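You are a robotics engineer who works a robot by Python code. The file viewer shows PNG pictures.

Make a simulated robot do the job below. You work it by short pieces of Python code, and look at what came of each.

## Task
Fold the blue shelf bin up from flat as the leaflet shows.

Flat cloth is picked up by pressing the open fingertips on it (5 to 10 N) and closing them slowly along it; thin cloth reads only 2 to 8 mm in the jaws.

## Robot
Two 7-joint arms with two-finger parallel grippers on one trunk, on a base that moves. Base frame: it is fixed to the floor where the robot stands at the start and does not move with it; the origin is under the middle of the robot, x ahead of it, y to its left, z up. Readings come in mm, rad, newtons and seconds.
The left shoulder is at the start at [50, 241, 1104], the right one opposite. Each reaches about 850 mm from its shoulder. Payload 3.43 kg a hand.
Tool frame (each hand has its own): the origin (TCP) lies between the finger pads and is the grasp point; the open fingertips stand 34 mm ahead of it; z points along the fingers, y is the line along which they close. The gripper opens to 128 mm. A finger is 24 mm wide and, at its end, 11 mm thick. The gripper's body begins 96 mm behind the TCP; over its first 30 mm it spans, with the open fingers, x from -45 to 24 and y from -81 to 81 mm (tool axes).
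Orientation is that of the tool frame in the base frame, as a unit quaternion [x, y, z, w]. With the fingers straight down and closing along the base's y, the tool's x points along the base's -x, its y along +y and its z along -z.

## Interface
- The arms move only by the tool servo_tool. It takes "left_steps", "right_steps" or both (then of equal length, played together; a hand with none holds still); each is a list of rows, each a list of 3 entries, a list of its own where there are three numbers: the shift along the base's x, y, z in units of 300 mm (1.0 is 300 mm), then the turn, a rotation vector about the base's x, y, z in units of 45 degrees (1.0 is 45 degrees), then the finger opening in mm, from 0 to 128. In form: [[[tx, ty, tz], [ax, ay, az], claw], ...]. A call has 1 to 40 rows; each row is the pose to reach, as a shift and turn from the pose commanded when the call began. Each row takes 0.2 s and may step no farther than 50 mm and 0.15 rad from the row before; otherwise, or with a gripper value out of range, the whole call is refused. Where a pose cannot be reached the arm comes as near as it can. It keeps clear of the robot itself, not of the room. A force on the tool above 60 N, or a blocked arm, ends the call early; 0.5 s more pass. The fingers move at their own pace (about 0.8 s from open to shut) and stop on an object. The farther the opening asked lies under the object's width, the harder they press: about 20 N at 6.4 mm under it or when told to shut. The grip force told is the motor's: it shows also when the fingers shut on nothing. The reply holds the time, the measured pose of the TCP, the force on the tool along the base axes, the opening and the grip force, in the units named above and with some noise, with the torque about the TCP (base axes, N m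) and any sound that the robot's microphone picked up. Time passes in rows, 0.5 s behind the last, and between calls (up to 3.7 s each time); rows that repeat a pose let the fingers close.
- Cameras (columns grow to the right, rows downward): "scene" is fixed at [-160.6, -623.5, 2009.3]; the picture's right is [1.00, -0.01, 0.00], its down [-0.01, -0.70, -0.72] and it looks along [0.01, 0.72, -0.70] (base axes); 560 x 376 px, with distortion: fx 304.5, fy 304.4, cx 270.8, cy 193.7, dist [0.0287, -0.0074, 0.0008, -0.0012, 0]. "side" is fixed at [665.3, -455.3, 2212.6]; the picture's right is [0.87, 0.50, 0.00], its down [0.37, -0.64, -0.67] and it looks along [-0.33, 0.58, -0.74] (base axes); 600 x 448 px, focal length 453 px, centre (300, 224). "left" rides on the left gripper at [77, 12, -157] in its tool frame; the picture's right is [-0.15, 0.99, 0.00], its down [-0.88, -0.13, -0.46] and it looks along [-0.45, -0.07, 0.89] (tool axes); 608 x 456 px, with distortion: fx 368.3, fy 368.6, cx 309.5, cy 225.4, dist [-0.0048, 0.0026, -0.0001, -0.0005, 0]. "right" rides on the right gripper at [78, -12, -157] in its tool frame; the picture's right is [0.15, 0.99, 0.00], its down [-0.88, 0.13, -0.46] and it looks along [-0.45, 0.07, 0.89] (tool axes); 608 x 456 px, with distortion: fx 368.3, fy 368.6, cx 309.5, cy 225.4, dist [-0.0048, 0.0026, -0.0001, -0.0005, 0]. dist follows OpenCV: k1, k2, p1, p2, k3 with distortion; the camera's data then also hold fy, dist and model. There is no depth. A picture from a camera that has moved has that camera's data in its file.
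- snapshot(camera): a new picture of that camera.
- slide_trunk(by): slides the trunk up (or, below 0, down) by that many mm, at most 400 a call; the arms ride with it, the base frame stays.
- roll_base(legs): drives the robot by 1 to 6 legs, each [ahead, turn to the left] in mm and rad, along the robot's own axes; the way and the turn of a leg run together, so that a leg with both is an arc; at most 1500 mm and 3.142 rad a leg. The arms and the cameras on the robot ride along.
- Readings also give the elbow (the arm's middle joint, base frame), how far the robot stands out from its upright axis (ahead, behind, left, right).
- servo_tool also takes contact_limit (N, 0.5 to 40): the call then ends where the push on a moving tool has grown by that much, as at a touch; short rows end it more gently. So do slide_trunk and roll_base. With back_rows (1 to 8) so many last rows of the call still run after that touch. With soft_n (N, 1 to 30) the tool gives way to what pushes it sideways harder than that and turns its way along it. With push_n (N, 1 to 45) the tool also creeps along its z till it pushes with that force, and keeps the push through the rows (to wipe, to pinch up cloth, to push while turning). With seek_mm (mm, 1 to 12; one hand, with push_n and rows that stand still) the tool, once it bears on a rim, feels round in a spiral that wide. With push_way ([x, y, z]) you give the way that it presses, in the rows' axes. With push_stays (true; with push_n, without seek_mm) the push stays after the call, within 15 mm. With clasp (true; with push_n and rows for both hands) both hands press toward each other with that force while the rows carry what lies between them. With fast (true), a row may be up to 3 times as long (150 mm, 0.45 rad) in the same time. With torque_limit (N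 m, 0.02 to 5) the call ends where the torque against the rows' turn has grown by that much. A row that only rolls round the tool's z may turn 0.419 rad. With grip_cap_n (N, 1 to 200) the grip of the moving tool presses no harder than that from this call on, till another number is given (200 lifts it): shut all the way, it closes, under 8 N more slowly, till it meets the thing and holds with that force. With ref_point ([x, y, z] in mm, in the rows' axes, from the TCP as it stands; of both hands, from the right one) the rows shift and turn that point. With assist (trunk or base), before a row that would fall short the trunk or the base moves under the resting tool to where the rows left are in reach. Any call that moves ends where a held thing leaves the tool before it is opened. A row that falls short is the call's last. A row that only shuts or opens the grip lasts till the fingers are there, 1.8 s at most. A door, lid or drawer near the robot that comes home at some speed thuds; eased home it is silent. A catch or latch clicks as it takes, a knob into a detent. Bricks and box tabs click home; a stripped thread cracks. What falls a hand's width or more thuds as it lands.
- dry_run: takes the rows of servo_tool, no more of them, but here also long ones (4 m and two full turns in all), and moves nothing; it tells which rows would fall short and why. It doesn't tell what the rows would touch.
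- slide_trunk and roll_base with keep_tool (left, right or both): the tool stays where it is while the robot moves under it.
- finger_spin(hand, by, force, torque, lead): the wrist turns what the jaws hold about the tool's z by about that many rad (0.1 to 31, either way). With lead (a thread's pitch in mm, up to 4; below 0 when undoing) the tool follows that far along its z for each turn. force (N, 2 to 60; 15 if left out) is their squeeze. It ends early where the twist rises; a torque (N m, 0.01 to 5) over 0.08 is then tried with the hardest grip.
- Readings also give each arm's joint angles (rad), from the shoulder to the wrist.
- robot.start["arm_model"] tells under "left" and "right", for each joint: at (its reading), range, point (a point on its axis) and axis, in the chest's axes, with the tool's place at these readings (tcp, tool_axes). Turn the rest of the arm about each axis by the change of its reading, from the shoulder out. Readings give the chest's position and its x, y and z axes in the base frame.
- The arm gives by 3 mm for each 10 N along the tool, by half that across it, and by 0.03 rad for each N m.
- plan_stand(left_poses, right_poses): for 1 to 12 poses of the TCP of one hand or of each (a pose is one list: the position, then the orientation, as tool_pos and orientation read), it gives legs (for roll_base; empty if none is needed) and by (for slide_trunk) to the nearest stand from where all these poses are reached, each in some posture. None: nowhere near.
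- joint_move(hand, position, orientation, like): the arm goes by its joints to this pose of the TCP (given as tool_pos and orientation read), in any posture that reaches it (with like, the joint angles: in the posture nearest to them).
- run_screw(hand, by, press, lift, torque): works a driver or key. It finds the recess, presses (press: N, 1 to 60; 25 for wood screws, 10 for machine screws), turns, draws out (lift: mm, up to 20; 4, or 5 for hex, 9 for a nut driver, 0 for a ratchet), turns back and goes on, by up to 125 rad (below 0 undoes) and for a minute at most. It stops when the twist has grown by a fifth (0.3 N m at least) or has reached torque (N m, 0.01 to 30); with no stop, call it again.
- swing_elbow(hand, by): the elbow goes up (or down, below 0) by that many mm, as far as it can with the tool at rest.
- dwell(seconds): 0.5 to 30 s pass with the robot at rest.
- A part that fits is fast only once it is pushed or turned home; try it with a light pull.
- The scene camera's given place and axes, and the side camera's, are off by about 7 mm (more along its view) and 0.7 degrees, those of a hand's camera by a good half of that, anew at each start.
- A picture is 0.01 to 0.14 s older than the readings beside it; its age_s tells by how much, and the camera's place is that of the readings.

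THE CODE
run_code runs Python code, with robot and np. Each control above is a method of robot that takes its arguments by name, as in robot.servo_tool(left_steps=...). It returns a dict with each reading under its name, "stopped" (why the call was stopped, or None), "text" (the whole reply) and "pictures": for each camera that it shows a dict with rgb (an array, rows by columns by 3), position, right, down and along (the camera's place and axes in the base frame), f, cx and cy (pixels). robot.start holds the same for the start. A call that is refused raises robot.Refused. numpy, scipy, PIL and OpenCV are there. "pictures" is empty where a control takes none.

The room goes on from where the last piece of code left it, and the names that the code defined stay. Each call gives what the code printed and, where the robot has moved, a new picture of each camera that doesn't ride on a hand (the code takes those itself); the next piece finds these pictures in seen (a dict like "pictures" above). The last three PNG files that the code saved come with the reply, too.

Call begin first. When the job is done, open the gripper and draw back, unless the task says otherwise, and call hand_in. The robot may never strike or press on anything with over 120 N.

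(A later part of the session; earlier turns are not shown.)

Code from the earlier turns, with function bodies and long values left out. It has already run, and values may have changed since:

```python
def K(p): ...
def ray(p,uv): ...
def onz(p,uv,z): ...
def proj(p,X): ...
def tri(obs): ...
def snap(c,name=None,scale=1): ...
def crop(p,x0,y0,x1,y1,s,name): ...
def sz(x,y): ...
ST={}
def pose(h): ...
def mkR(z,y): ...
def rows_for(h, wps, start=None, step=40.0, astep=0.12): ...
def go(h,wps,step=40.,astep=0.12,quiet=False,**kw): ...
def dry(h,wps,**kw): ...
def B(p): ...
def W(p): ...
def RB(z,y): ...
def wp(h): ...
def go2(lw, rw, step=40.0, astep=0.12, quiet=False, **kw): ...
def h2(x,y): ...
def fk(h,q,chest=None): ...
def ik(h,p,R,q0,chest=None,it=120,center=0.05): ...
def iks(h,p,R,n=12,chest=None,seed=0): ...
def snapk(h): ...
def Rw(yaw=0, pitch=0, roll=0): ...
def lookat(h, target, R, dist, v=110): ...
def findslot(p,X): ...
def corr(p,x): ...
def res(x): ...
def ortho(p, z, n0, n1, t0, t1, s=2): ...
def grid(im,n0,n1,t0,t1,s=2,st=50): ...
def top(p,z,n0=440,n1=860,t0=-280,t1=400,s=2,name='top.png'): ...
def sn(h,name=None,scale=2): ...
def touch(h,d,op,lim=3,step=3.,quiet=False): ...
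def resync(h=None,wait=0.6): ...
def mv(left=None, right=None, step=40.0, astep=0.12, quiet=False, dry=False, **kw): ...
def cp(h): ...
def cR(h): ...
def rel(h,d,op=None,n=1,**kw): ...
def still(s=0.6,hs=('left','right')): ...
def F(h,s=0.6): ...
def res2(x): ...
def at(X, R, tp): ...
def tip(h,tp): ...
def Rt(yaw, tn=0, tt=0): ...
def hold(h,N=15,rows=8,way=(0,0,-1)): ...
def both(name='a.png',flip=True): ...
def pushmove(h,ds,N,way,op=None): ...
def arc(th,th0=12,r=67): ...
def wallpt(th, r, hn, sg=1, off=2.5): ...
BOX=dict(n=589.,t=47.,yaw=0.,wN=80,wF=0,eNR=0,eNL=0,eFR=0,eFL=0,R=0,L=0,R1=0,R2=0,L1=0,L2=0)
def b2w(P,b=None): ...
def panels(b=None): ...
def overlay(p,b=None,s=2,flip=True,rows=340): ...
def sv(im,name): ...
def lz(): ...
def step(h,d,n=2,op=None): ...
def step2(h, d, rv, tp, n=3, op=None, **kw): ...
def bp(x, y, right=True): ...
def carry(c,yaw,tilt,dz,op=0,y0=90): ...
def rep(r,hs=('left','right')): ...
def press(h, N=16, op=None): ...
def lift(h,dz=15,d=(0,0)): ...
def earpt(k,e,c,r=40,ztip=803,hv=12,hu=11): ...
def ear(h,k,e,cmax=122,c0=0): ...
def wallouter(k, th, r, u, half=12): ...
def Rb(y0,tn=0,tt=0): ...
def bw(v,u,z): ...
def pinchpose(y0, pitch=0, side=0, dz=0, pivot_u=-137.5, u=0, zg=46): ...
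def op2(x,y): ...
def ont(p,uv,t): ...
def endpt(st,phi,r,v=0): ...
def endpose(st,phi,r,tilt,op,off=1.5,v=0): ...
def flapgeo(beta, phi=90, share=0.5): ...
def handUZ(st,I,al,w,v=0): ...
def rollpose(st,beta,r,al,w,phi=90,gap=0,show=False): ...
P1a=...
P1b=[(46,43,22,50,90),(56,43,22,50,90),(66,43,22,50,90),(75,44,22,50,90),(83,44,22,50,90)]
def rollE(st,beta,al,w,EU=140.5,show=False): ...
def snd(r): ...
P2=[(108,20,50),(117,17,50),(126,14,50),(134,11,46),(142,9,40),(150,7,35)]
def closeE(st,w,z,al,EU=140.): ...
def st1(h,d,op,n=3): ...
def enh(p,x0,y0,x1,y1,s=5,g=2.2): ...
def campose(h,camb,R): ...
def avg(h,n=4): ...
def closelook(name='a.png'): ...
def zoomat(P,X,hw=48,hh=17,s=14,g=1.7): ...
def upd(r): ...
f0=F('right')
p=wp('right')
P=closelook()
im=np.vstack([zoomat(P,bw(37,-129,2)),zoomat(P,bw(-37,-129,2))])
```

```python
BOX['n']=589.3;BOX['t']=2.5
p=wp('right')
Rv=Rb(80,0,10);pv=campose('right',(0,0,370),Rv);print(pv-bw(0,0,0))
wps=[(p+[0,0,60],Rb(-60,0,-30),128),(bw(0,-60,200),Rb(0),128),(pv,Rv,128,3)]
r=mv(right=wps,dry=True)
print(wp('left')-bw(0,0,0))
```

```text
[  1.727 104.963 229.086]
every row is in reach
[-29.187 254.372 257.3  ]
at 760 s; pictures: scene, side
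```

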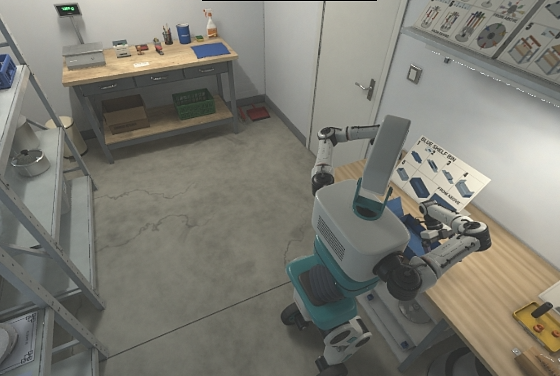

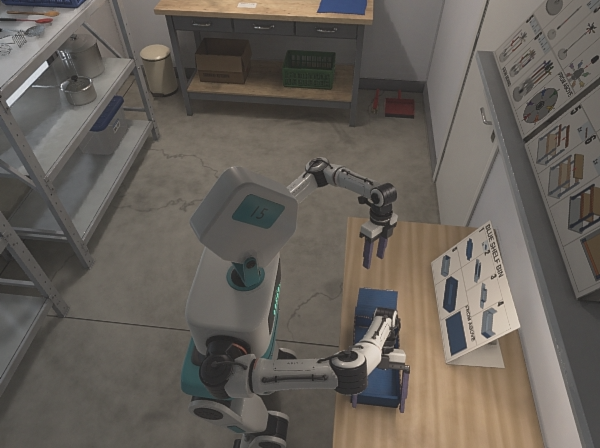

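```python
Rv=Rb(90,0,0);pv=campose('right',(0,-20,330),Rv);print(pv-bw(0,0,0))
wps=[(p+[0,0,60],Rb(-60,0,-30),128),(bw(0,-60,200),Rb(0),128),(pv,Rv,128,3)]
mv(right=wps);upd(robot.dwell(seconds=0.6))
P=avg('right');sv(overlay(P,BOX),'a.png');sv(enh(P,100,0,520,340,3,1.6),'b.png')
```

```text
[-12.  58. 173.]
t=766.5 stopped=None
 right: p=[576.3  62.  951.8] z=[-0. -0. -1.] y=[-1. -0.  0.] F=[-0.  -0.1  0.1] T=[-0.03  0.03 -0.01] op=127.4 g=0.1
at 767 s; pictures: scene, side, a.png, b.png
```

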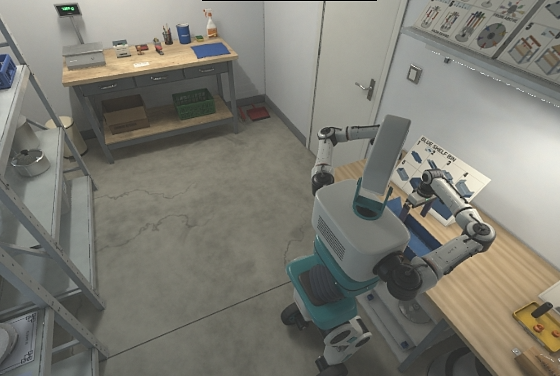

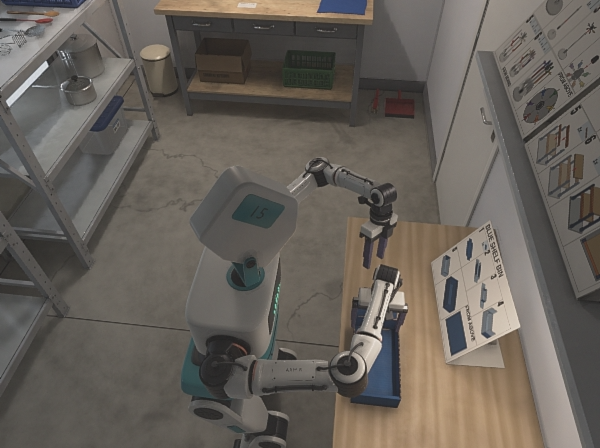

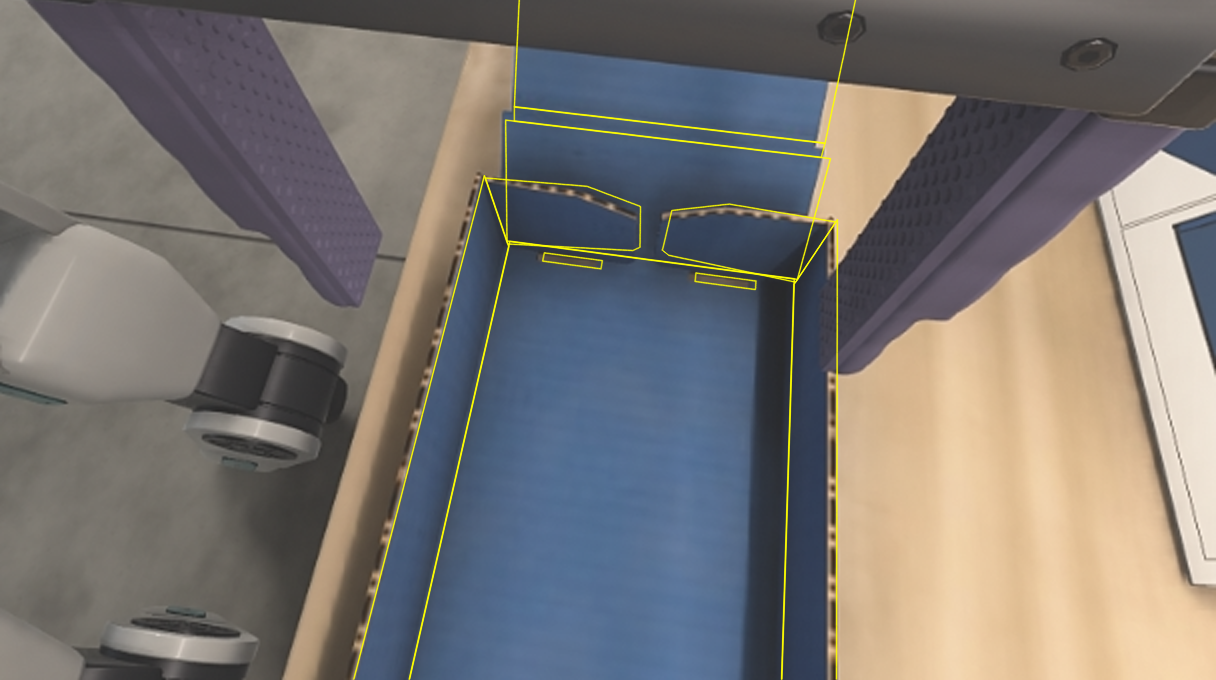

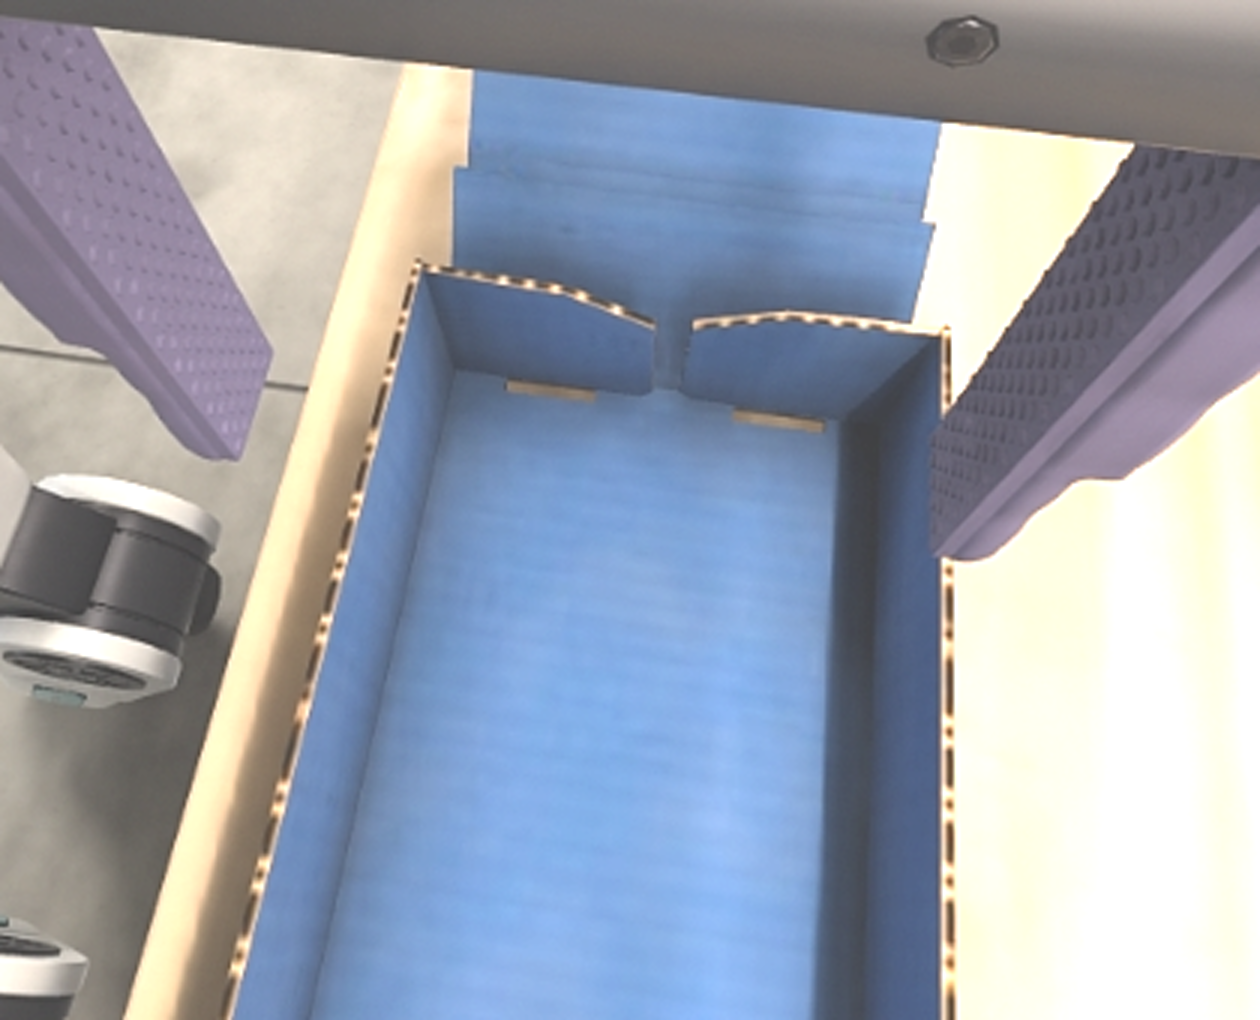

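```python
BOX['n']=588.5;BOX['L']=58;BOX['eNL']=90;BOX['eFL']=90
mv(right=[(bw(0,-45,150),Rb(90),80),(bw(0,-45,44),Rb(90),80,4)],quiet=True)
mv(right=[(bw(0,-45,30),Rb(90),80,8)],contact_limit=4)
hold('right',15)
st=1
q=rollpose(st,*P1a[0])
wps=[(q[0]+[0,st*25,70],q[1],q[2]),(q[0]+[0,st*12,12],q[1],q[2])]+[rollpose(st,*a) for a in P1a+P1b]
print(q[0]-bw(0,0,0),wp('left')-bw(0,0,0))
r=mv(left=wps,dry=True)
```

```text
t=771.0 stopped=stopped in row 7 (right hand): the force on the tool changed by as much as was asked; the commanded pose now lies on the row's line, as far along as the tool got
 right: p=[586.2 -42.2 816.2] z=[ 0. -0. -1.] y=[-1.  0.  0.] F=[ 0.4 -0.4  0.4] T=[-0.04 -0.    0.01] op=79.8 g=0.1
t=772.7 stopped=None
 right: p=[586.2 -42.2 816.1] z=[-0. -0. -1.] y=[-1.  0.  0.] F=[-1.8 -1.5 14. ] T=[-0.1   0.11  0.06] op=79.8 g=0.0
[  0.    261.554  87.69 ] [-28.716 255.61  258.2  ]
every row is in reach
at 773 s; pictures: scene, side
```

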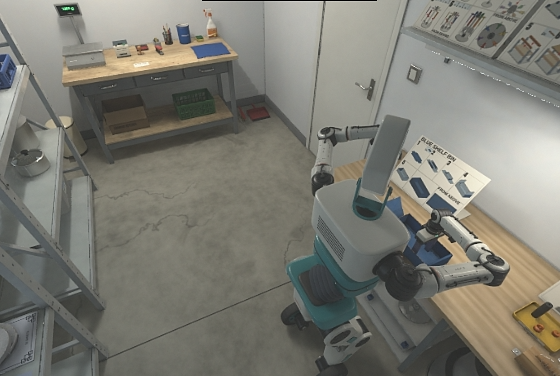

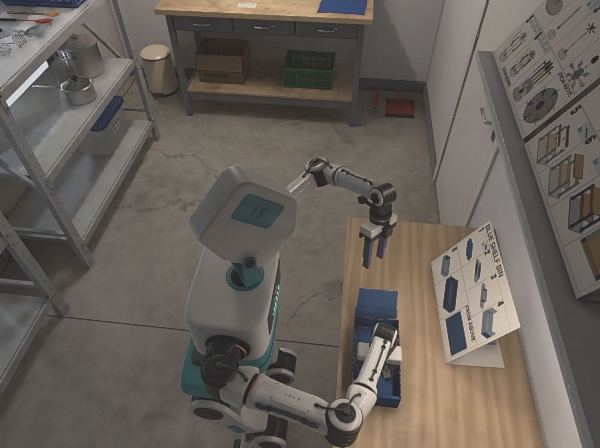

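```python
mv(left=wps[:2],quiet=True)
mv(left=[tuple(rollpose(st,*a))+(2,) for a in P1a])
P=sn('right');Q=sn('left')
sv(np.vstack([enh(P,0,0,608,340,2,1.5),enh(Q,0,0,608,340,2,1.3)]),'a.png')
still()
```

```text
t=779.8 stopped=None
 left: p=[588.8 154.3 913.1] z=[-0.   -0.37 -0.93] y=[-0.    0.93 -0.37] F=[ 1.6  3.  -0.8] T=[ 0.06 -0.03  0.07] op=50.0 g=0.1
t=780.4 stopped=None
 left: p=[588.6 154.1 913.2] z=[-0.   -0.37 -0.93] y=[-0.    0.93 -0.37] F=[ 0.9  2.6 -0.1] T=[ 0.03 -0.03  0.05] op=49.6 g=0.0
 right: p=[586.3 -42.1 816.1] z=[-0. -0. -1.] y=[-1.  0.  0.] F=[-2.6 -2.9 13.8] T=[-0.08  0.13  0.03] op=79.8 g=0.1
at 780 s; pictures: scene, side, a.png
```

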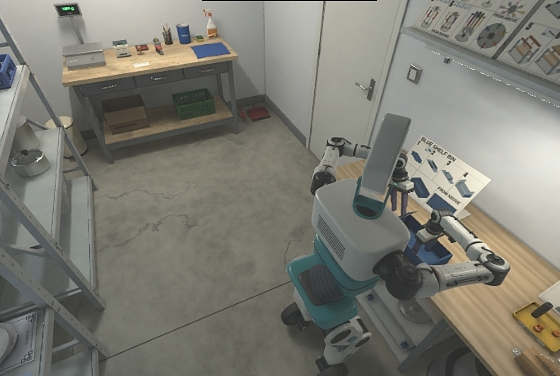

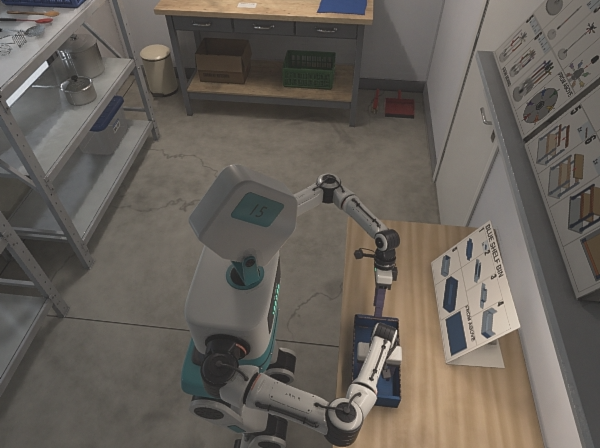

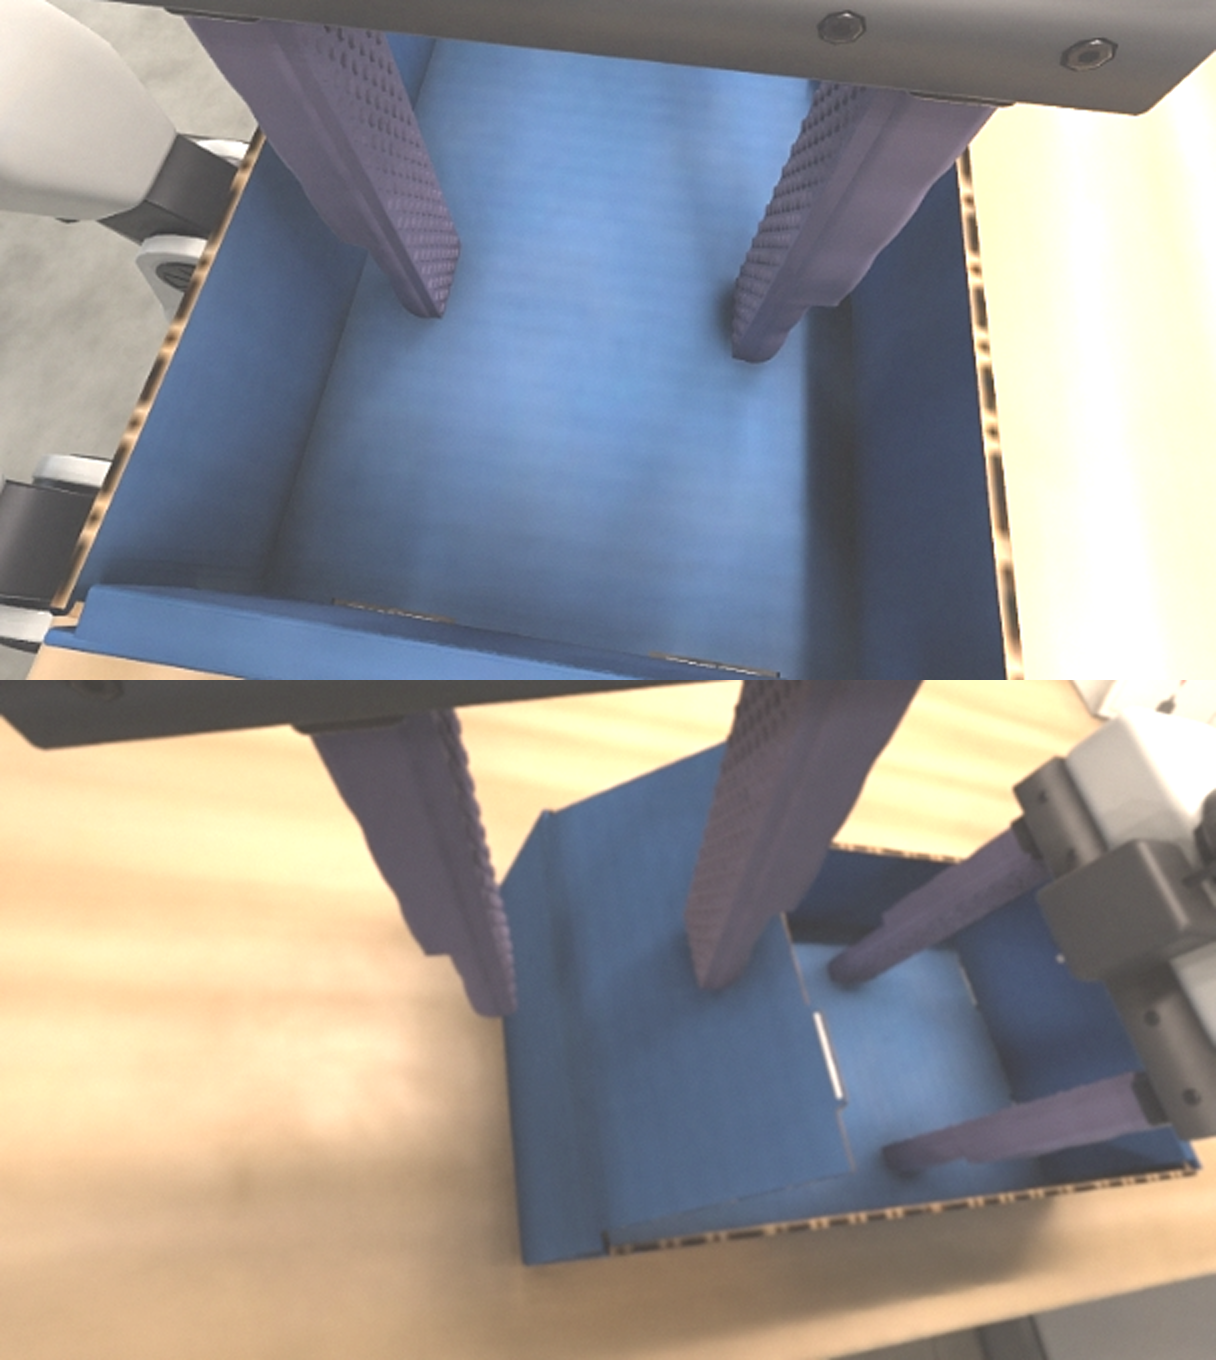

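```python
mv(left=[tuple(rollpose(st,*a))+(2,) for a in P1b])
Q=sn('left')
mv(left=[tuple(rollE(st,*a))+(2,) for a in[(91,22,50),(99,22,50)]])
still()
Q2=sn('left')
sv(np.vstack([enh(Q,0,0,608,340,2,1.3),enh(Q2,0,0,608,340,2,1.3)]),'a.png')
```

```text
t=782.8 stopped=None
 left: p=[587.6 130.8 884.3] z=[-0.01 -0.37 -0.93] y=[ 0.    0.93 -0.37] F=[-1.2  1.7  4.7] T=[ 0.03  0.02 -0.01] op=51.1 g=1.7
t=783.9 stopped=None
 left: p=[587.6 130.7 872.7] z=[-0.   -0.37 -0.93] y=[ 0.    0.93 -0.37] F=[1.8 3.7 4.8] T=[ 0.08 -0.06  0.03] op=51.2 g=2.3
t=784.5 stopped=None
 left: p=[587.4 130.6 872.3] z=[-0.   -0.37 -0.93] y=[ 0.    0.93 -0.37] F=[1.4 3.2 4.2] T=[ 0.1  -0.04  0.03] op=51.0 g=1.4
 right: p=[586.3 -42.1 816.1] z=[-0. -0. -1.] y=[-1.  0.  0.] F=[-2.  -3.1 15. ] T=[-0.13  0.15  0.02] op=79.8 g=0.0
at 785 s; pictures: scene, side, a.png
```

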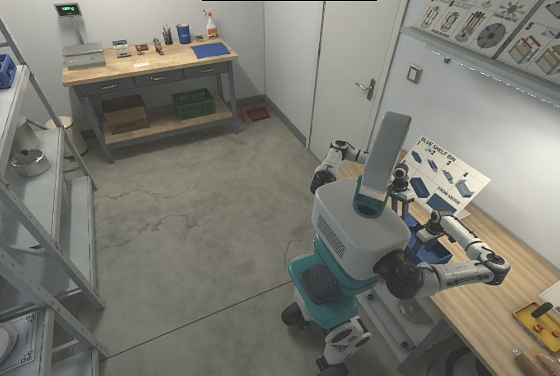

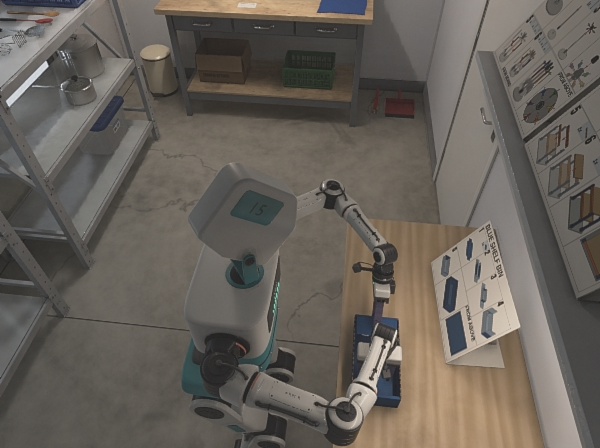

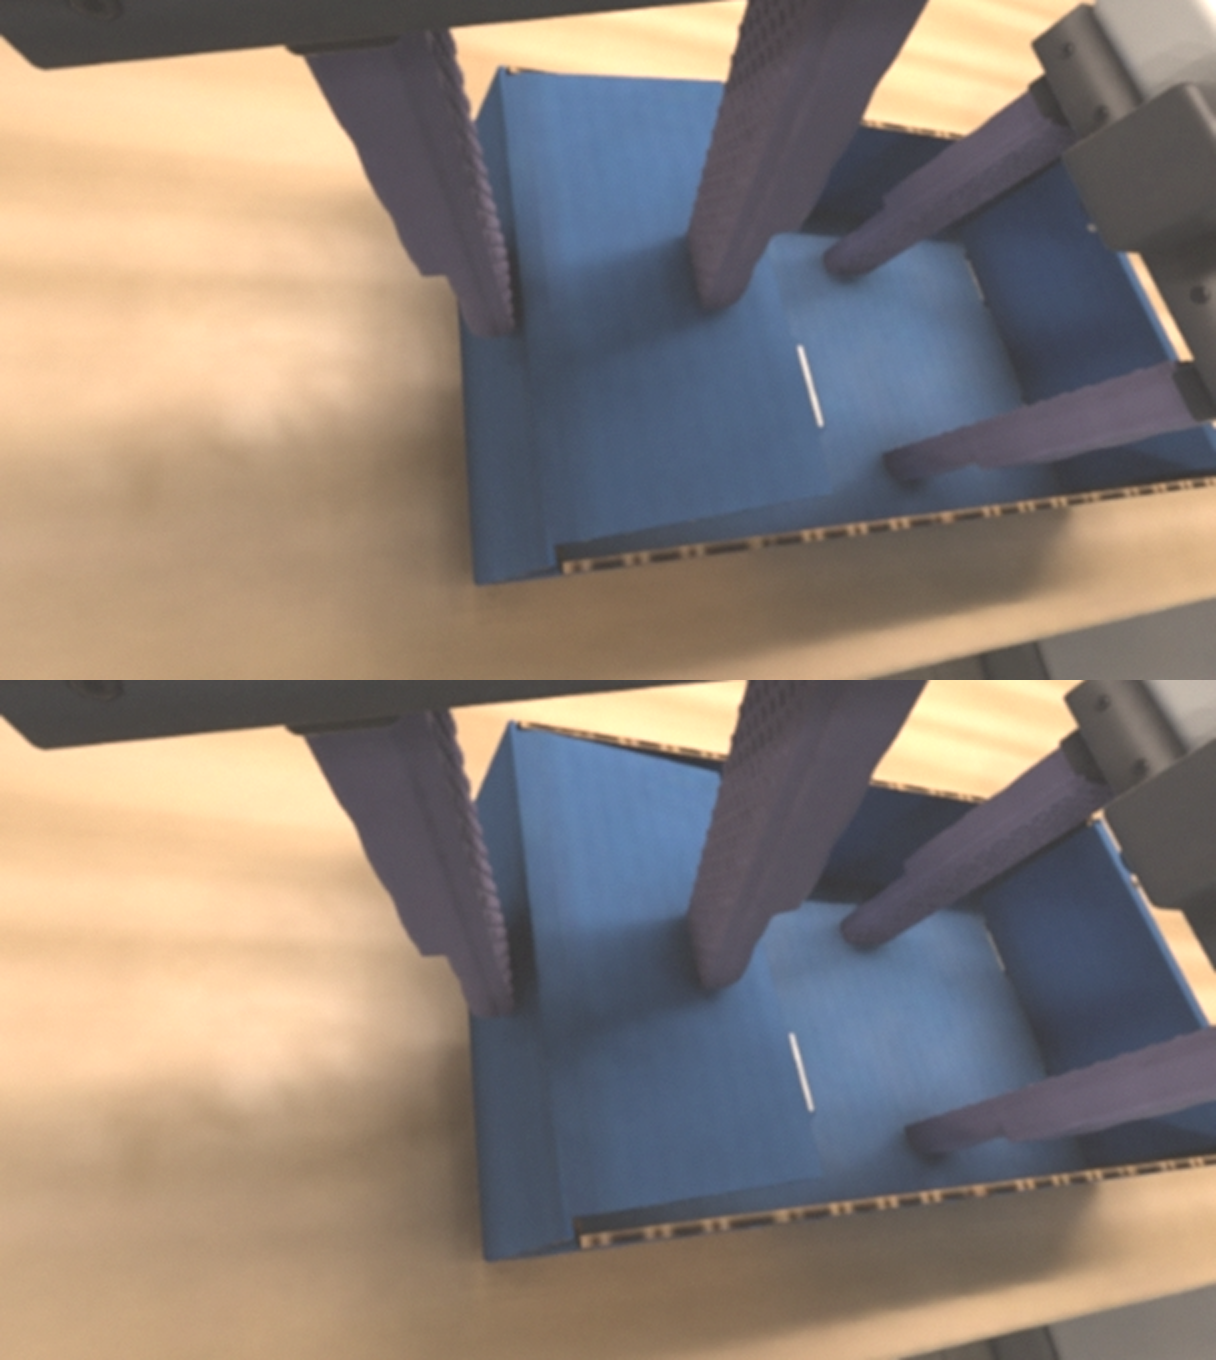

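```python
for a in P2:
    r=mv(left=[tuple(rollE(st,*a))+(3,)],quiet=True)
    f=W(r['left_force']);print(a,f.round(1),r['left_opening'],r['left_grip_force'],(wp('left')-bw(0,0,0)).round(1))
    if np.linalg.norm(f)>14: break
still()
Q=sn('left');sv(enh(Q,0,0,608,340,2,1.3),'a.png')
```

```text
(108, 20, 50) [-0.3  4.7  4.5] 51.0 1.8 [ -0.5 128.   85.1]
(117, 17, 50) [-0.   3.2  3.4] 51.0 1.7 [  1.6 126.1  78.1]
(126, 14, 50) [0.  3.5 3.8] 51.0 2.1 [  0.7 123.5  71.9]
(134, 11, 46) [1.1 4.3 3.2] 46.8 3.0 [  0.1 122.7  66.7]
t=789.6 stopped=stopped in row 3 (left hand): the held thing left the tool; the commanded pose is now the measured one
 left: p=[587.6 128.1 848.1] z=[-0.01 -0.16 -0.99] y=[ 0.    0.99 -0.16] F=[-1.   2.5  0. ] T=[ 0.02 -0.04 -0.03] op=38.8 g=3.6
(142, 9, 40) [-1.   2.5  0. ] 38.8 3.6 [ -0.9 125.6  66.2]
(150, 7, 35) [-0.4  1.1  2.6] 33.7 1.0 [  1.7 127.6  61.3]
t=791.9 stopped=None
 left: p=[590.5 131.3 843.2] z=[-0.   -0.12 -0.99] y=[-0.    0.99 -0.12] F=[-1.7  4.5  3.3] T=[ 0.17  0.04 -0.06] op=28.1 g=4.8
 right: p=[586.7 -42.  816.1] z=[-0. -0. -1.] y=[-1.  0.  0.] F=[-0.6 -3.3 14.6] T=[-0.07  0.19  0.05] op=79.5 g=0.1
at 792 s; pictures: scene, side, a.png
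```

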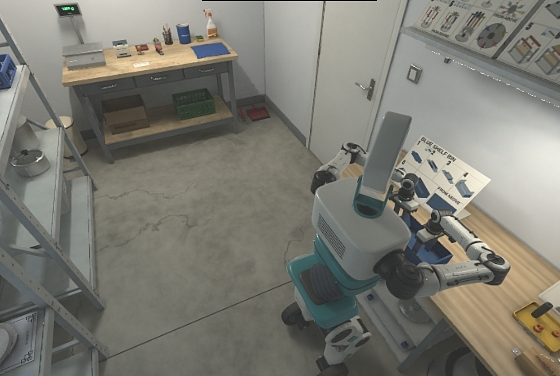

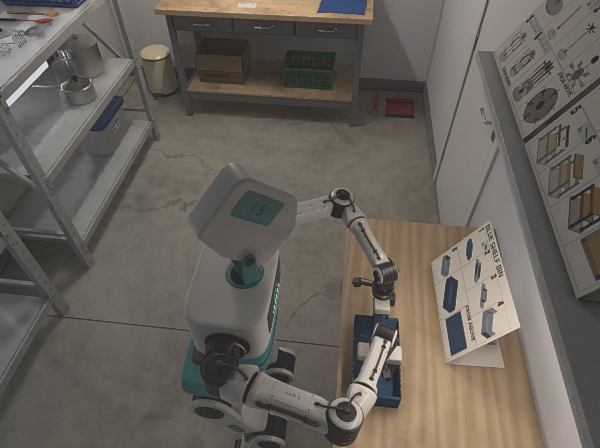

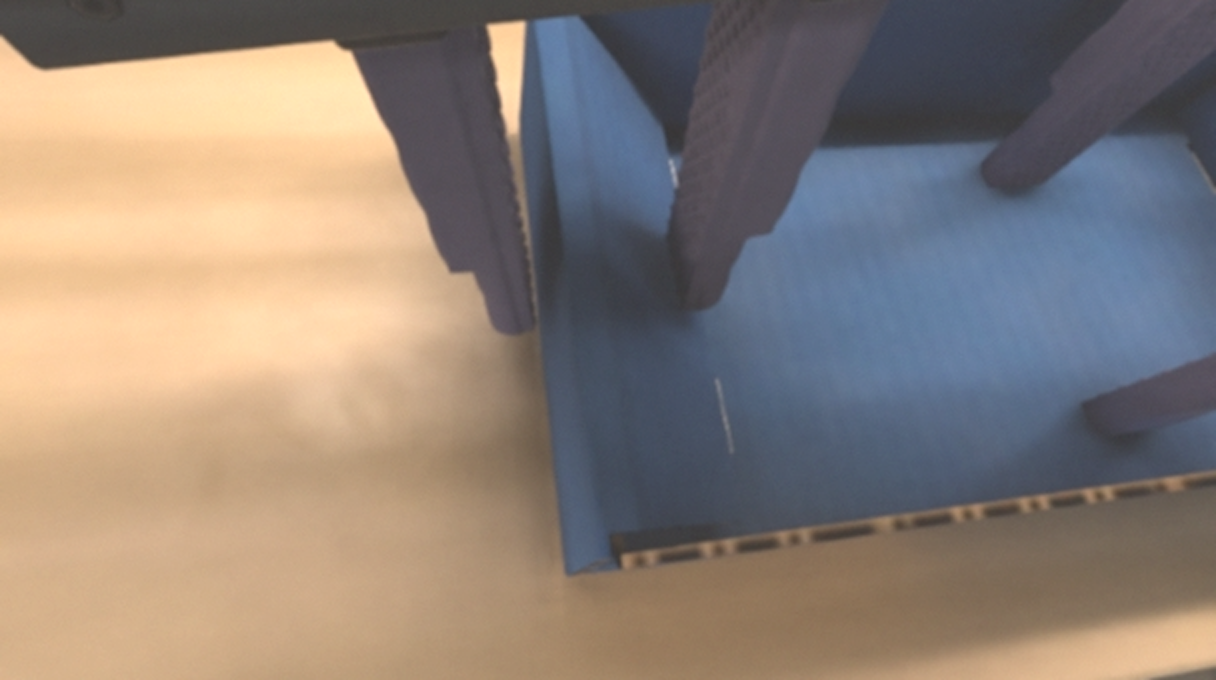

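```python
still(hs=('left',))
def show(r,h='left'):
    print(W(r[h+'_force']).round(1),'op',r[h+'_opening'],'g',r[h+'_grip_force'],(wp(h)-bw(0,0,0)).round(1),r['stopped'])
r=mv(left=[tuple(closeE(st,26,21,3))+(3,)],quiet=True);show(r)
r=mv(left=[tuple(closeE(st,22,20,1.5))+(3,)],quiet=True);show(r)
r=still(hs=('left',))
Q=sn('left');sv(enh(Q,0,0,608,340,2,1.3),'a.png')
```

```text
t=792.8 stopped=None
 left: p=[589.9 128.1 842.8] z=[-0.   -0.12 -0.99] y=[-0.01  0.99 -0.12] F=[ 1.1  2.8 -0.7] T=[ 0.06 -0.01  0.02] op=34.5 g=2.9
[1.2 2.7 4. ] op 26.3 g 3.4 [ -0.1 127.6  57.4] None
[0.1 0.8 4.6] op 23.8 g 5.2 [ -0.2 128.2  57.1] None
t=795.6 stopped=None
 left: p=[588.3 130.7 839. ] z=[ 0.   -0.03 -1.  ] y=[ 0.    1.   -0.03] F=[0.3 0.7 5.1] T=[-0.05 -0.07 -0.01] op=23.8 g=6.2
at 796 s; pictures: scene, side, a.png
```

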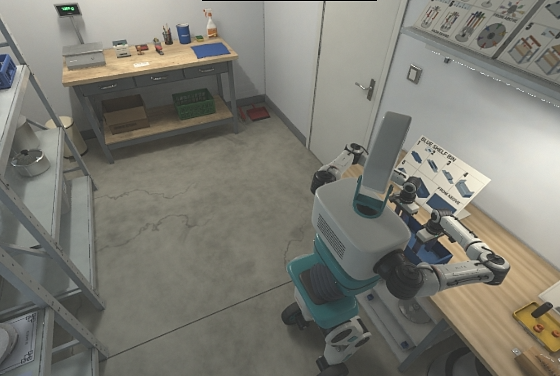

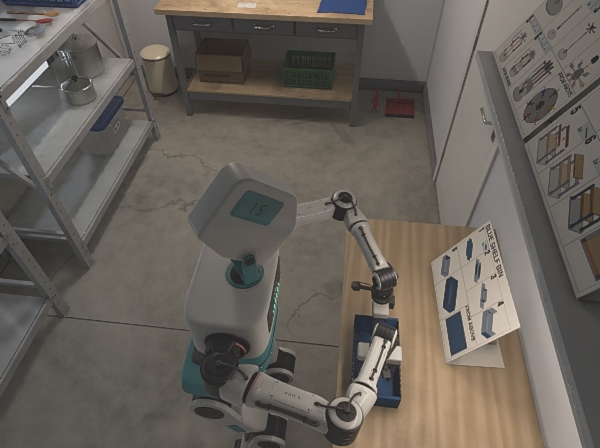

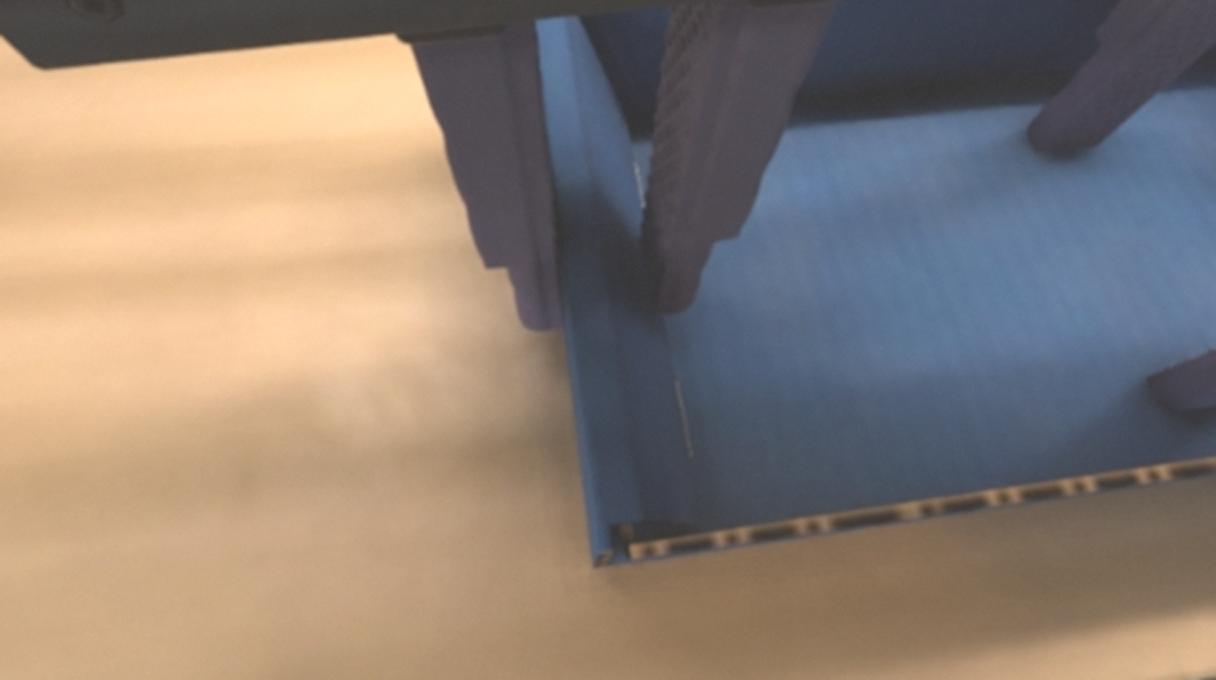

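```python
for d,op in [([0,1.0,1.5],18),([0,1.5,1.0],14),([0,1.5,0.5],10)]:
    f=st1('left',d,op)
    if np.linalg.norm(f)>15: break
Q=sn('left');sv(enh(Q,0,0,608,340,2,1.3),'a.png');still()
```

```text
[0, 1.0, 1.5] 18 F [ 2.2 -0.4  0.1] open 23.2 grip 14.1 [588.1 131.1 839. ]
[0, 1.5, 1.0] 14 F [ 1.2 -3.2  1.4] open 21.2 grip 16.5 [589.1 131.5 837.5]
[0, 1.5, 0.5] 10 F [-0.  -3.  -0.1] open 21.2 grip 15.8 [589.4 131.9 837.5]
t=800.9 stopped=None
 left: p=[589.4 132.9 838.9] z=[ 0.01 -0.04 -1.  ] y=[ 0.    1.   -0.04] F=[ 1.  -4.1 -1.3] T=[-0.25 -0.13  0.08] op=20.9 g=15.8
 right: p=[587.5 -41.5 816.1] z=[ 0. -0. -1.] y=[-1.  0.  0.] F=[-2.5 -1.4 14.5] T=[-0.09  0.13  0.04] op=79.5 g=0.0
at 801 s; pictures: scene, side, a.png
```

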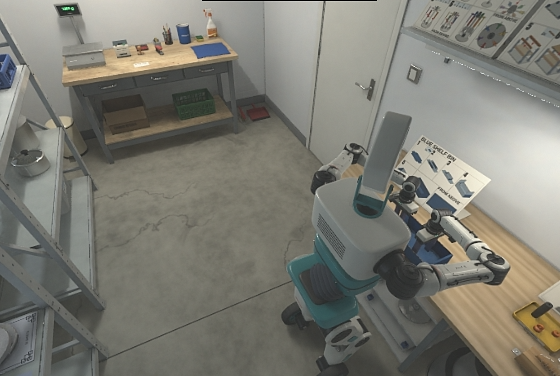

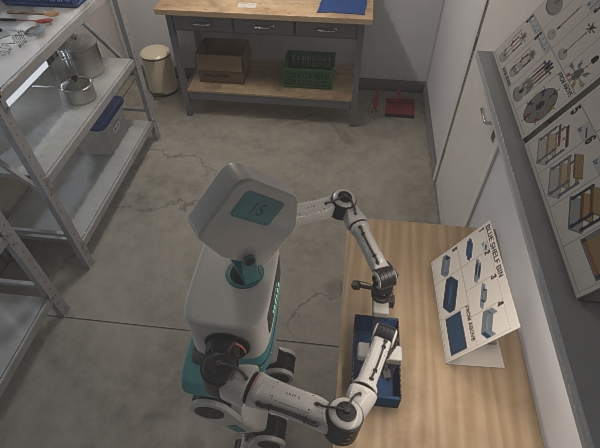

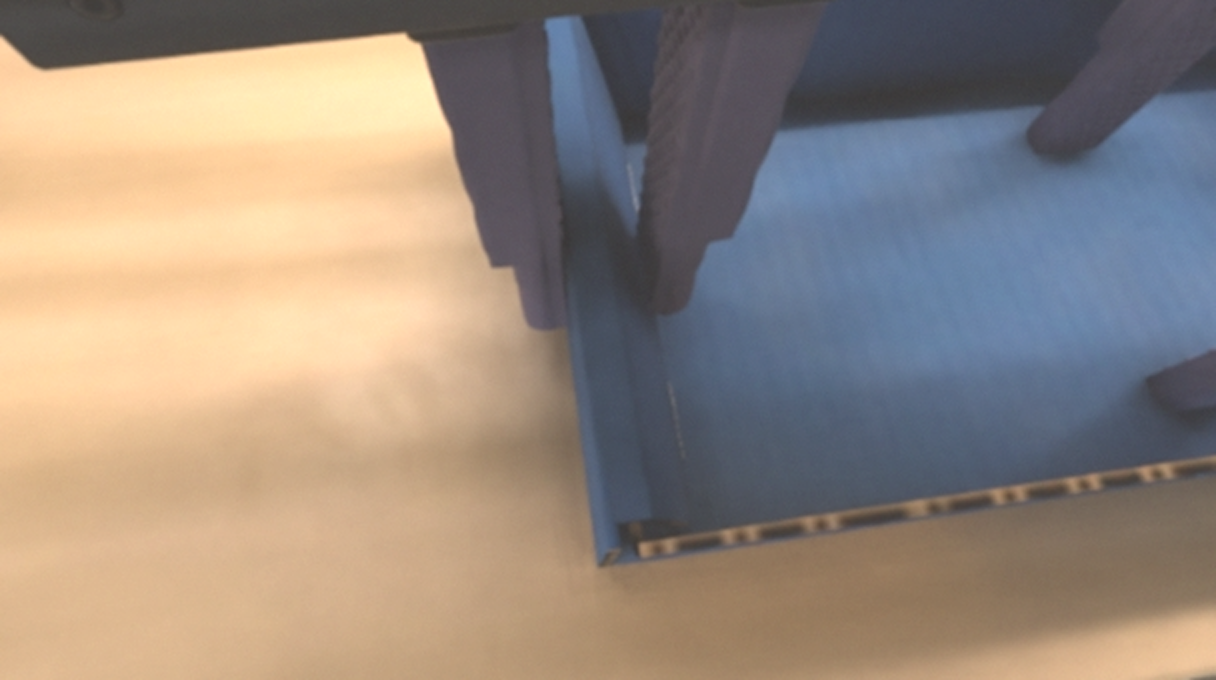

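```python
for d,op in [([0,0.0,1.5],8),([0,0,1.5],6),([0,0.5,1.5],4)]:
    f=st1('left',d,op)
    if np.linalg.norm(f)>15 or ST['left_opening']<12: break
Q=sn('left');sv(enh(Q,0,0,608,340,2,1.3),'a.png');still()
```

```text
[0, 0.0, 1.5] 8 F [-0.3 -2.5 -1. ] open 18.6 grip 14.6 [589.2 133.6 840.1]
[0, 0, 1.5] 6 F [-1.1  2.5 -0.3] open 15.4 grip 19.1 [590.4 135.7 839.8]
[0, 0.5, 1.5] 4 F [ 0.1  1.8 -0.5] open 14.9 grip 18.1 [590.  136.  839.7]
t=807.0 stopped=None
 left: p=[589.9 136.  839.6] z=[ 0.   -0.03 -1.  ] y=[ 0.    1.   -0.03] F=[ 0.1  1.6 -0.2] T=[-0.04  0.02 -0.06] op=14.8 g=17.2
 right: p=[587.5 -40.8 816.3] z=[-0.  0. -1.] y=[-1.  0.  0.] F=[-0.1 -0.6 14.4] T=[-0.05  0.19 -0.07] op=79.4 g=0.1
at 807 s; pictures: scene, side, a.png
```

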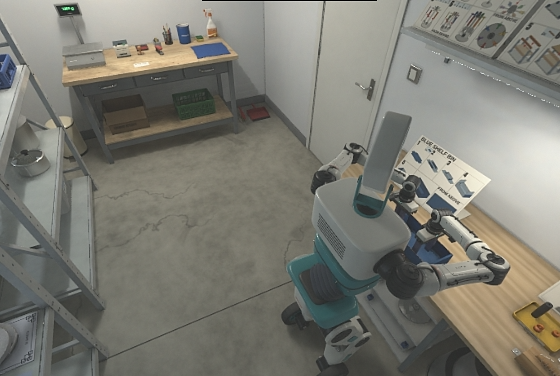

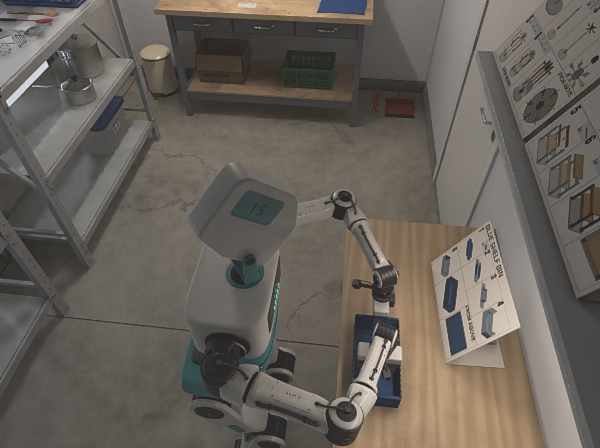

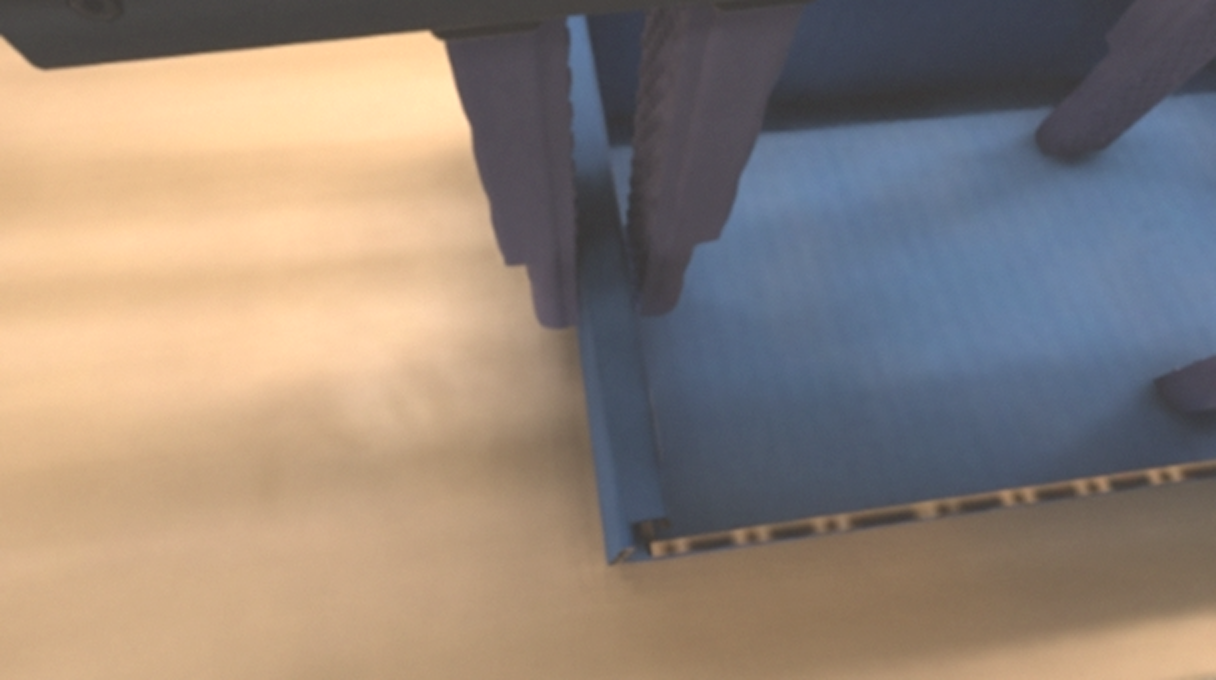

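```python
for d,op in [([0,1.0,1.5],0),([0,1,1.5],0),([0,0.5,1.5],0)]:
    f=st1('left',d,op)
    if np.linalg.norm(f)>15 or ST['left_opening']<10: break
Q=sn('left');sv(enh(Q,0,0,608,340,2,1.3),'a.png');still()
```

```text
[0, 1.0, 1.5] 0 F [ 0.5  0.7 -1.2] open 12.7 grip 13.6 [590.  137.6 842.6]
[0, 1, 1.5] 0 F [ 1.8  1.8 -6.6] open 9.5 grip 20.3 [587.4 137.3 845.1]
t=811.3 stopped=None
 left: p=[587.4 137.3 845. ] z=[ 0.   -0.01 -1.  ] y=[-0.    1.   -0.01] F=[ 1.   0.9 -6. ] T=[ 0.39 -0.08  0.03] op=9.5 g=19.9
 right: p=[587.6 -40.4 818.1] z=[-0.    0.01 -1.  ] y=[-1. -0.  0.] F=[-1.5 -0.4 15.6] T=[0.1  0.12 0.13] op=79.4 g=0.1
at 811 s; pictures: scene, side, a.png
```

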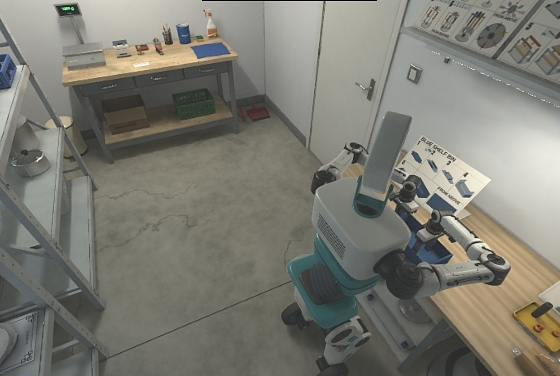

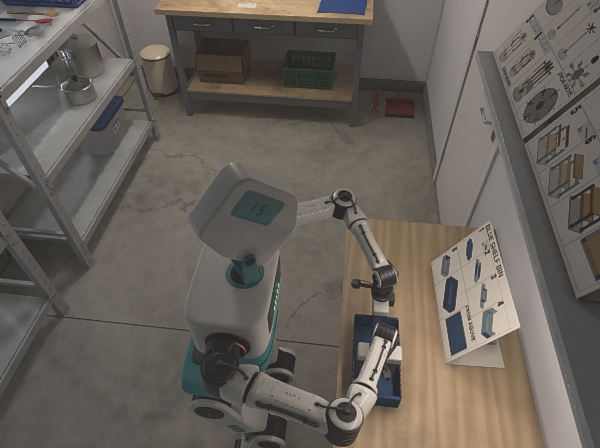

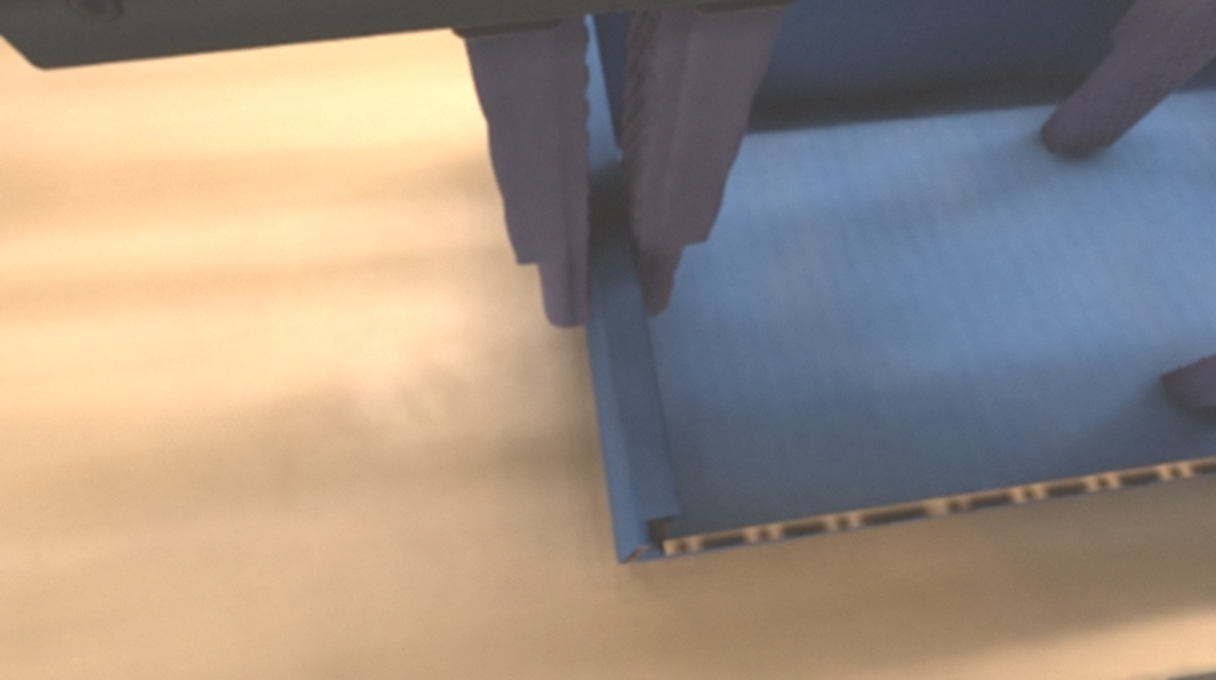

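```python
for i in range(5):
    f=st1('left',[0,0,-2.0],0)
    if f[2]>-0.5: break
r=upd(robot.servo_tool(left_steps=[[[0,0,0],[0,0,0],0]]*5,grip_cap_n=4));show(r)
for i in range(7):
    f=st1('left',[0,0,-2.0],0)
    if f[2]>12 or wp('left')[2]<827: break
still()
```

```text
[0, 0, -2.0] 0 F [ 0.5  0.8 -7.2] open 9.4 grip 19.7 [588.8 138.1 841.2]
[0, 0, -2.0] 0 F [ 1.4  2.1 -5.7] open 9.3 grip 18.8 [589.5 138.8 840. ]
[0, 0, -2.0] 0 F [-1.7  3.6 -0.9] open 9.1 grip 19.7 [589.5 138.8 840. ]
[0, 0, -2.0] 0 F [-1.5  4.3  1.6] open 9.1 grip 19.2 [589.6 138.7 840. ]
[-1.6  5.3  1.4] op 10.0 g 5.4 [  1.1 136.3  58.1] None
[0, 0, -2.0] 0 F [-1.4  4.   4.4] open 10.3 grip 3.4 [590.6 138.5 838.6]
[0, 0, -2.0] 0 F [-1.1  5.4  3.9] open 10.3 grip 3.8 [590.4 138.5 839. ]
[0, 0, -2.0] 0 F [2.  2.8 4.1] open 10.1 grip 4.2 [590.4 138.5 835.4]
[0, 0, -2.0] 0 F [0.2 2.4 4.1] open 10.4 grip 4.3 [590.1 139.3 833.5]
[0, 0, -2.0] 0 F [0.2 4.2 4.1] open 10.1 grip 3.9 [590.  137.6 831.5]
[0, 0, -2.0] 0 F [-0.8  3.4  4.1] open 10.4 grip 4.1 [590.1 138.7 830.2]
[0, 0, -2.0] 0 F [1.  3.6 4.5] open 10.2 grip 4.5 [590.  138.6 829. ]
t=828.8 stopped=None
 left: p=[590.  138.6 828.9] z=[ 0.01 -0.02 -1.  ] y=[-0.    1.   -0.02] F=[1.3 3.2 5.4] T=[ 0.22 -0.04 -0.03] op=10.2 g=4.0
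 right: p=[587.4 -41.  818.2] z=[ 0.  0. -1.] y=[-1.  0. -0.] F=[ 1.  -0.8 15.8] T=[-0.07  0.21  0.07] op=79.4 g=0.1
at 829 s; pictures: scene, side
```

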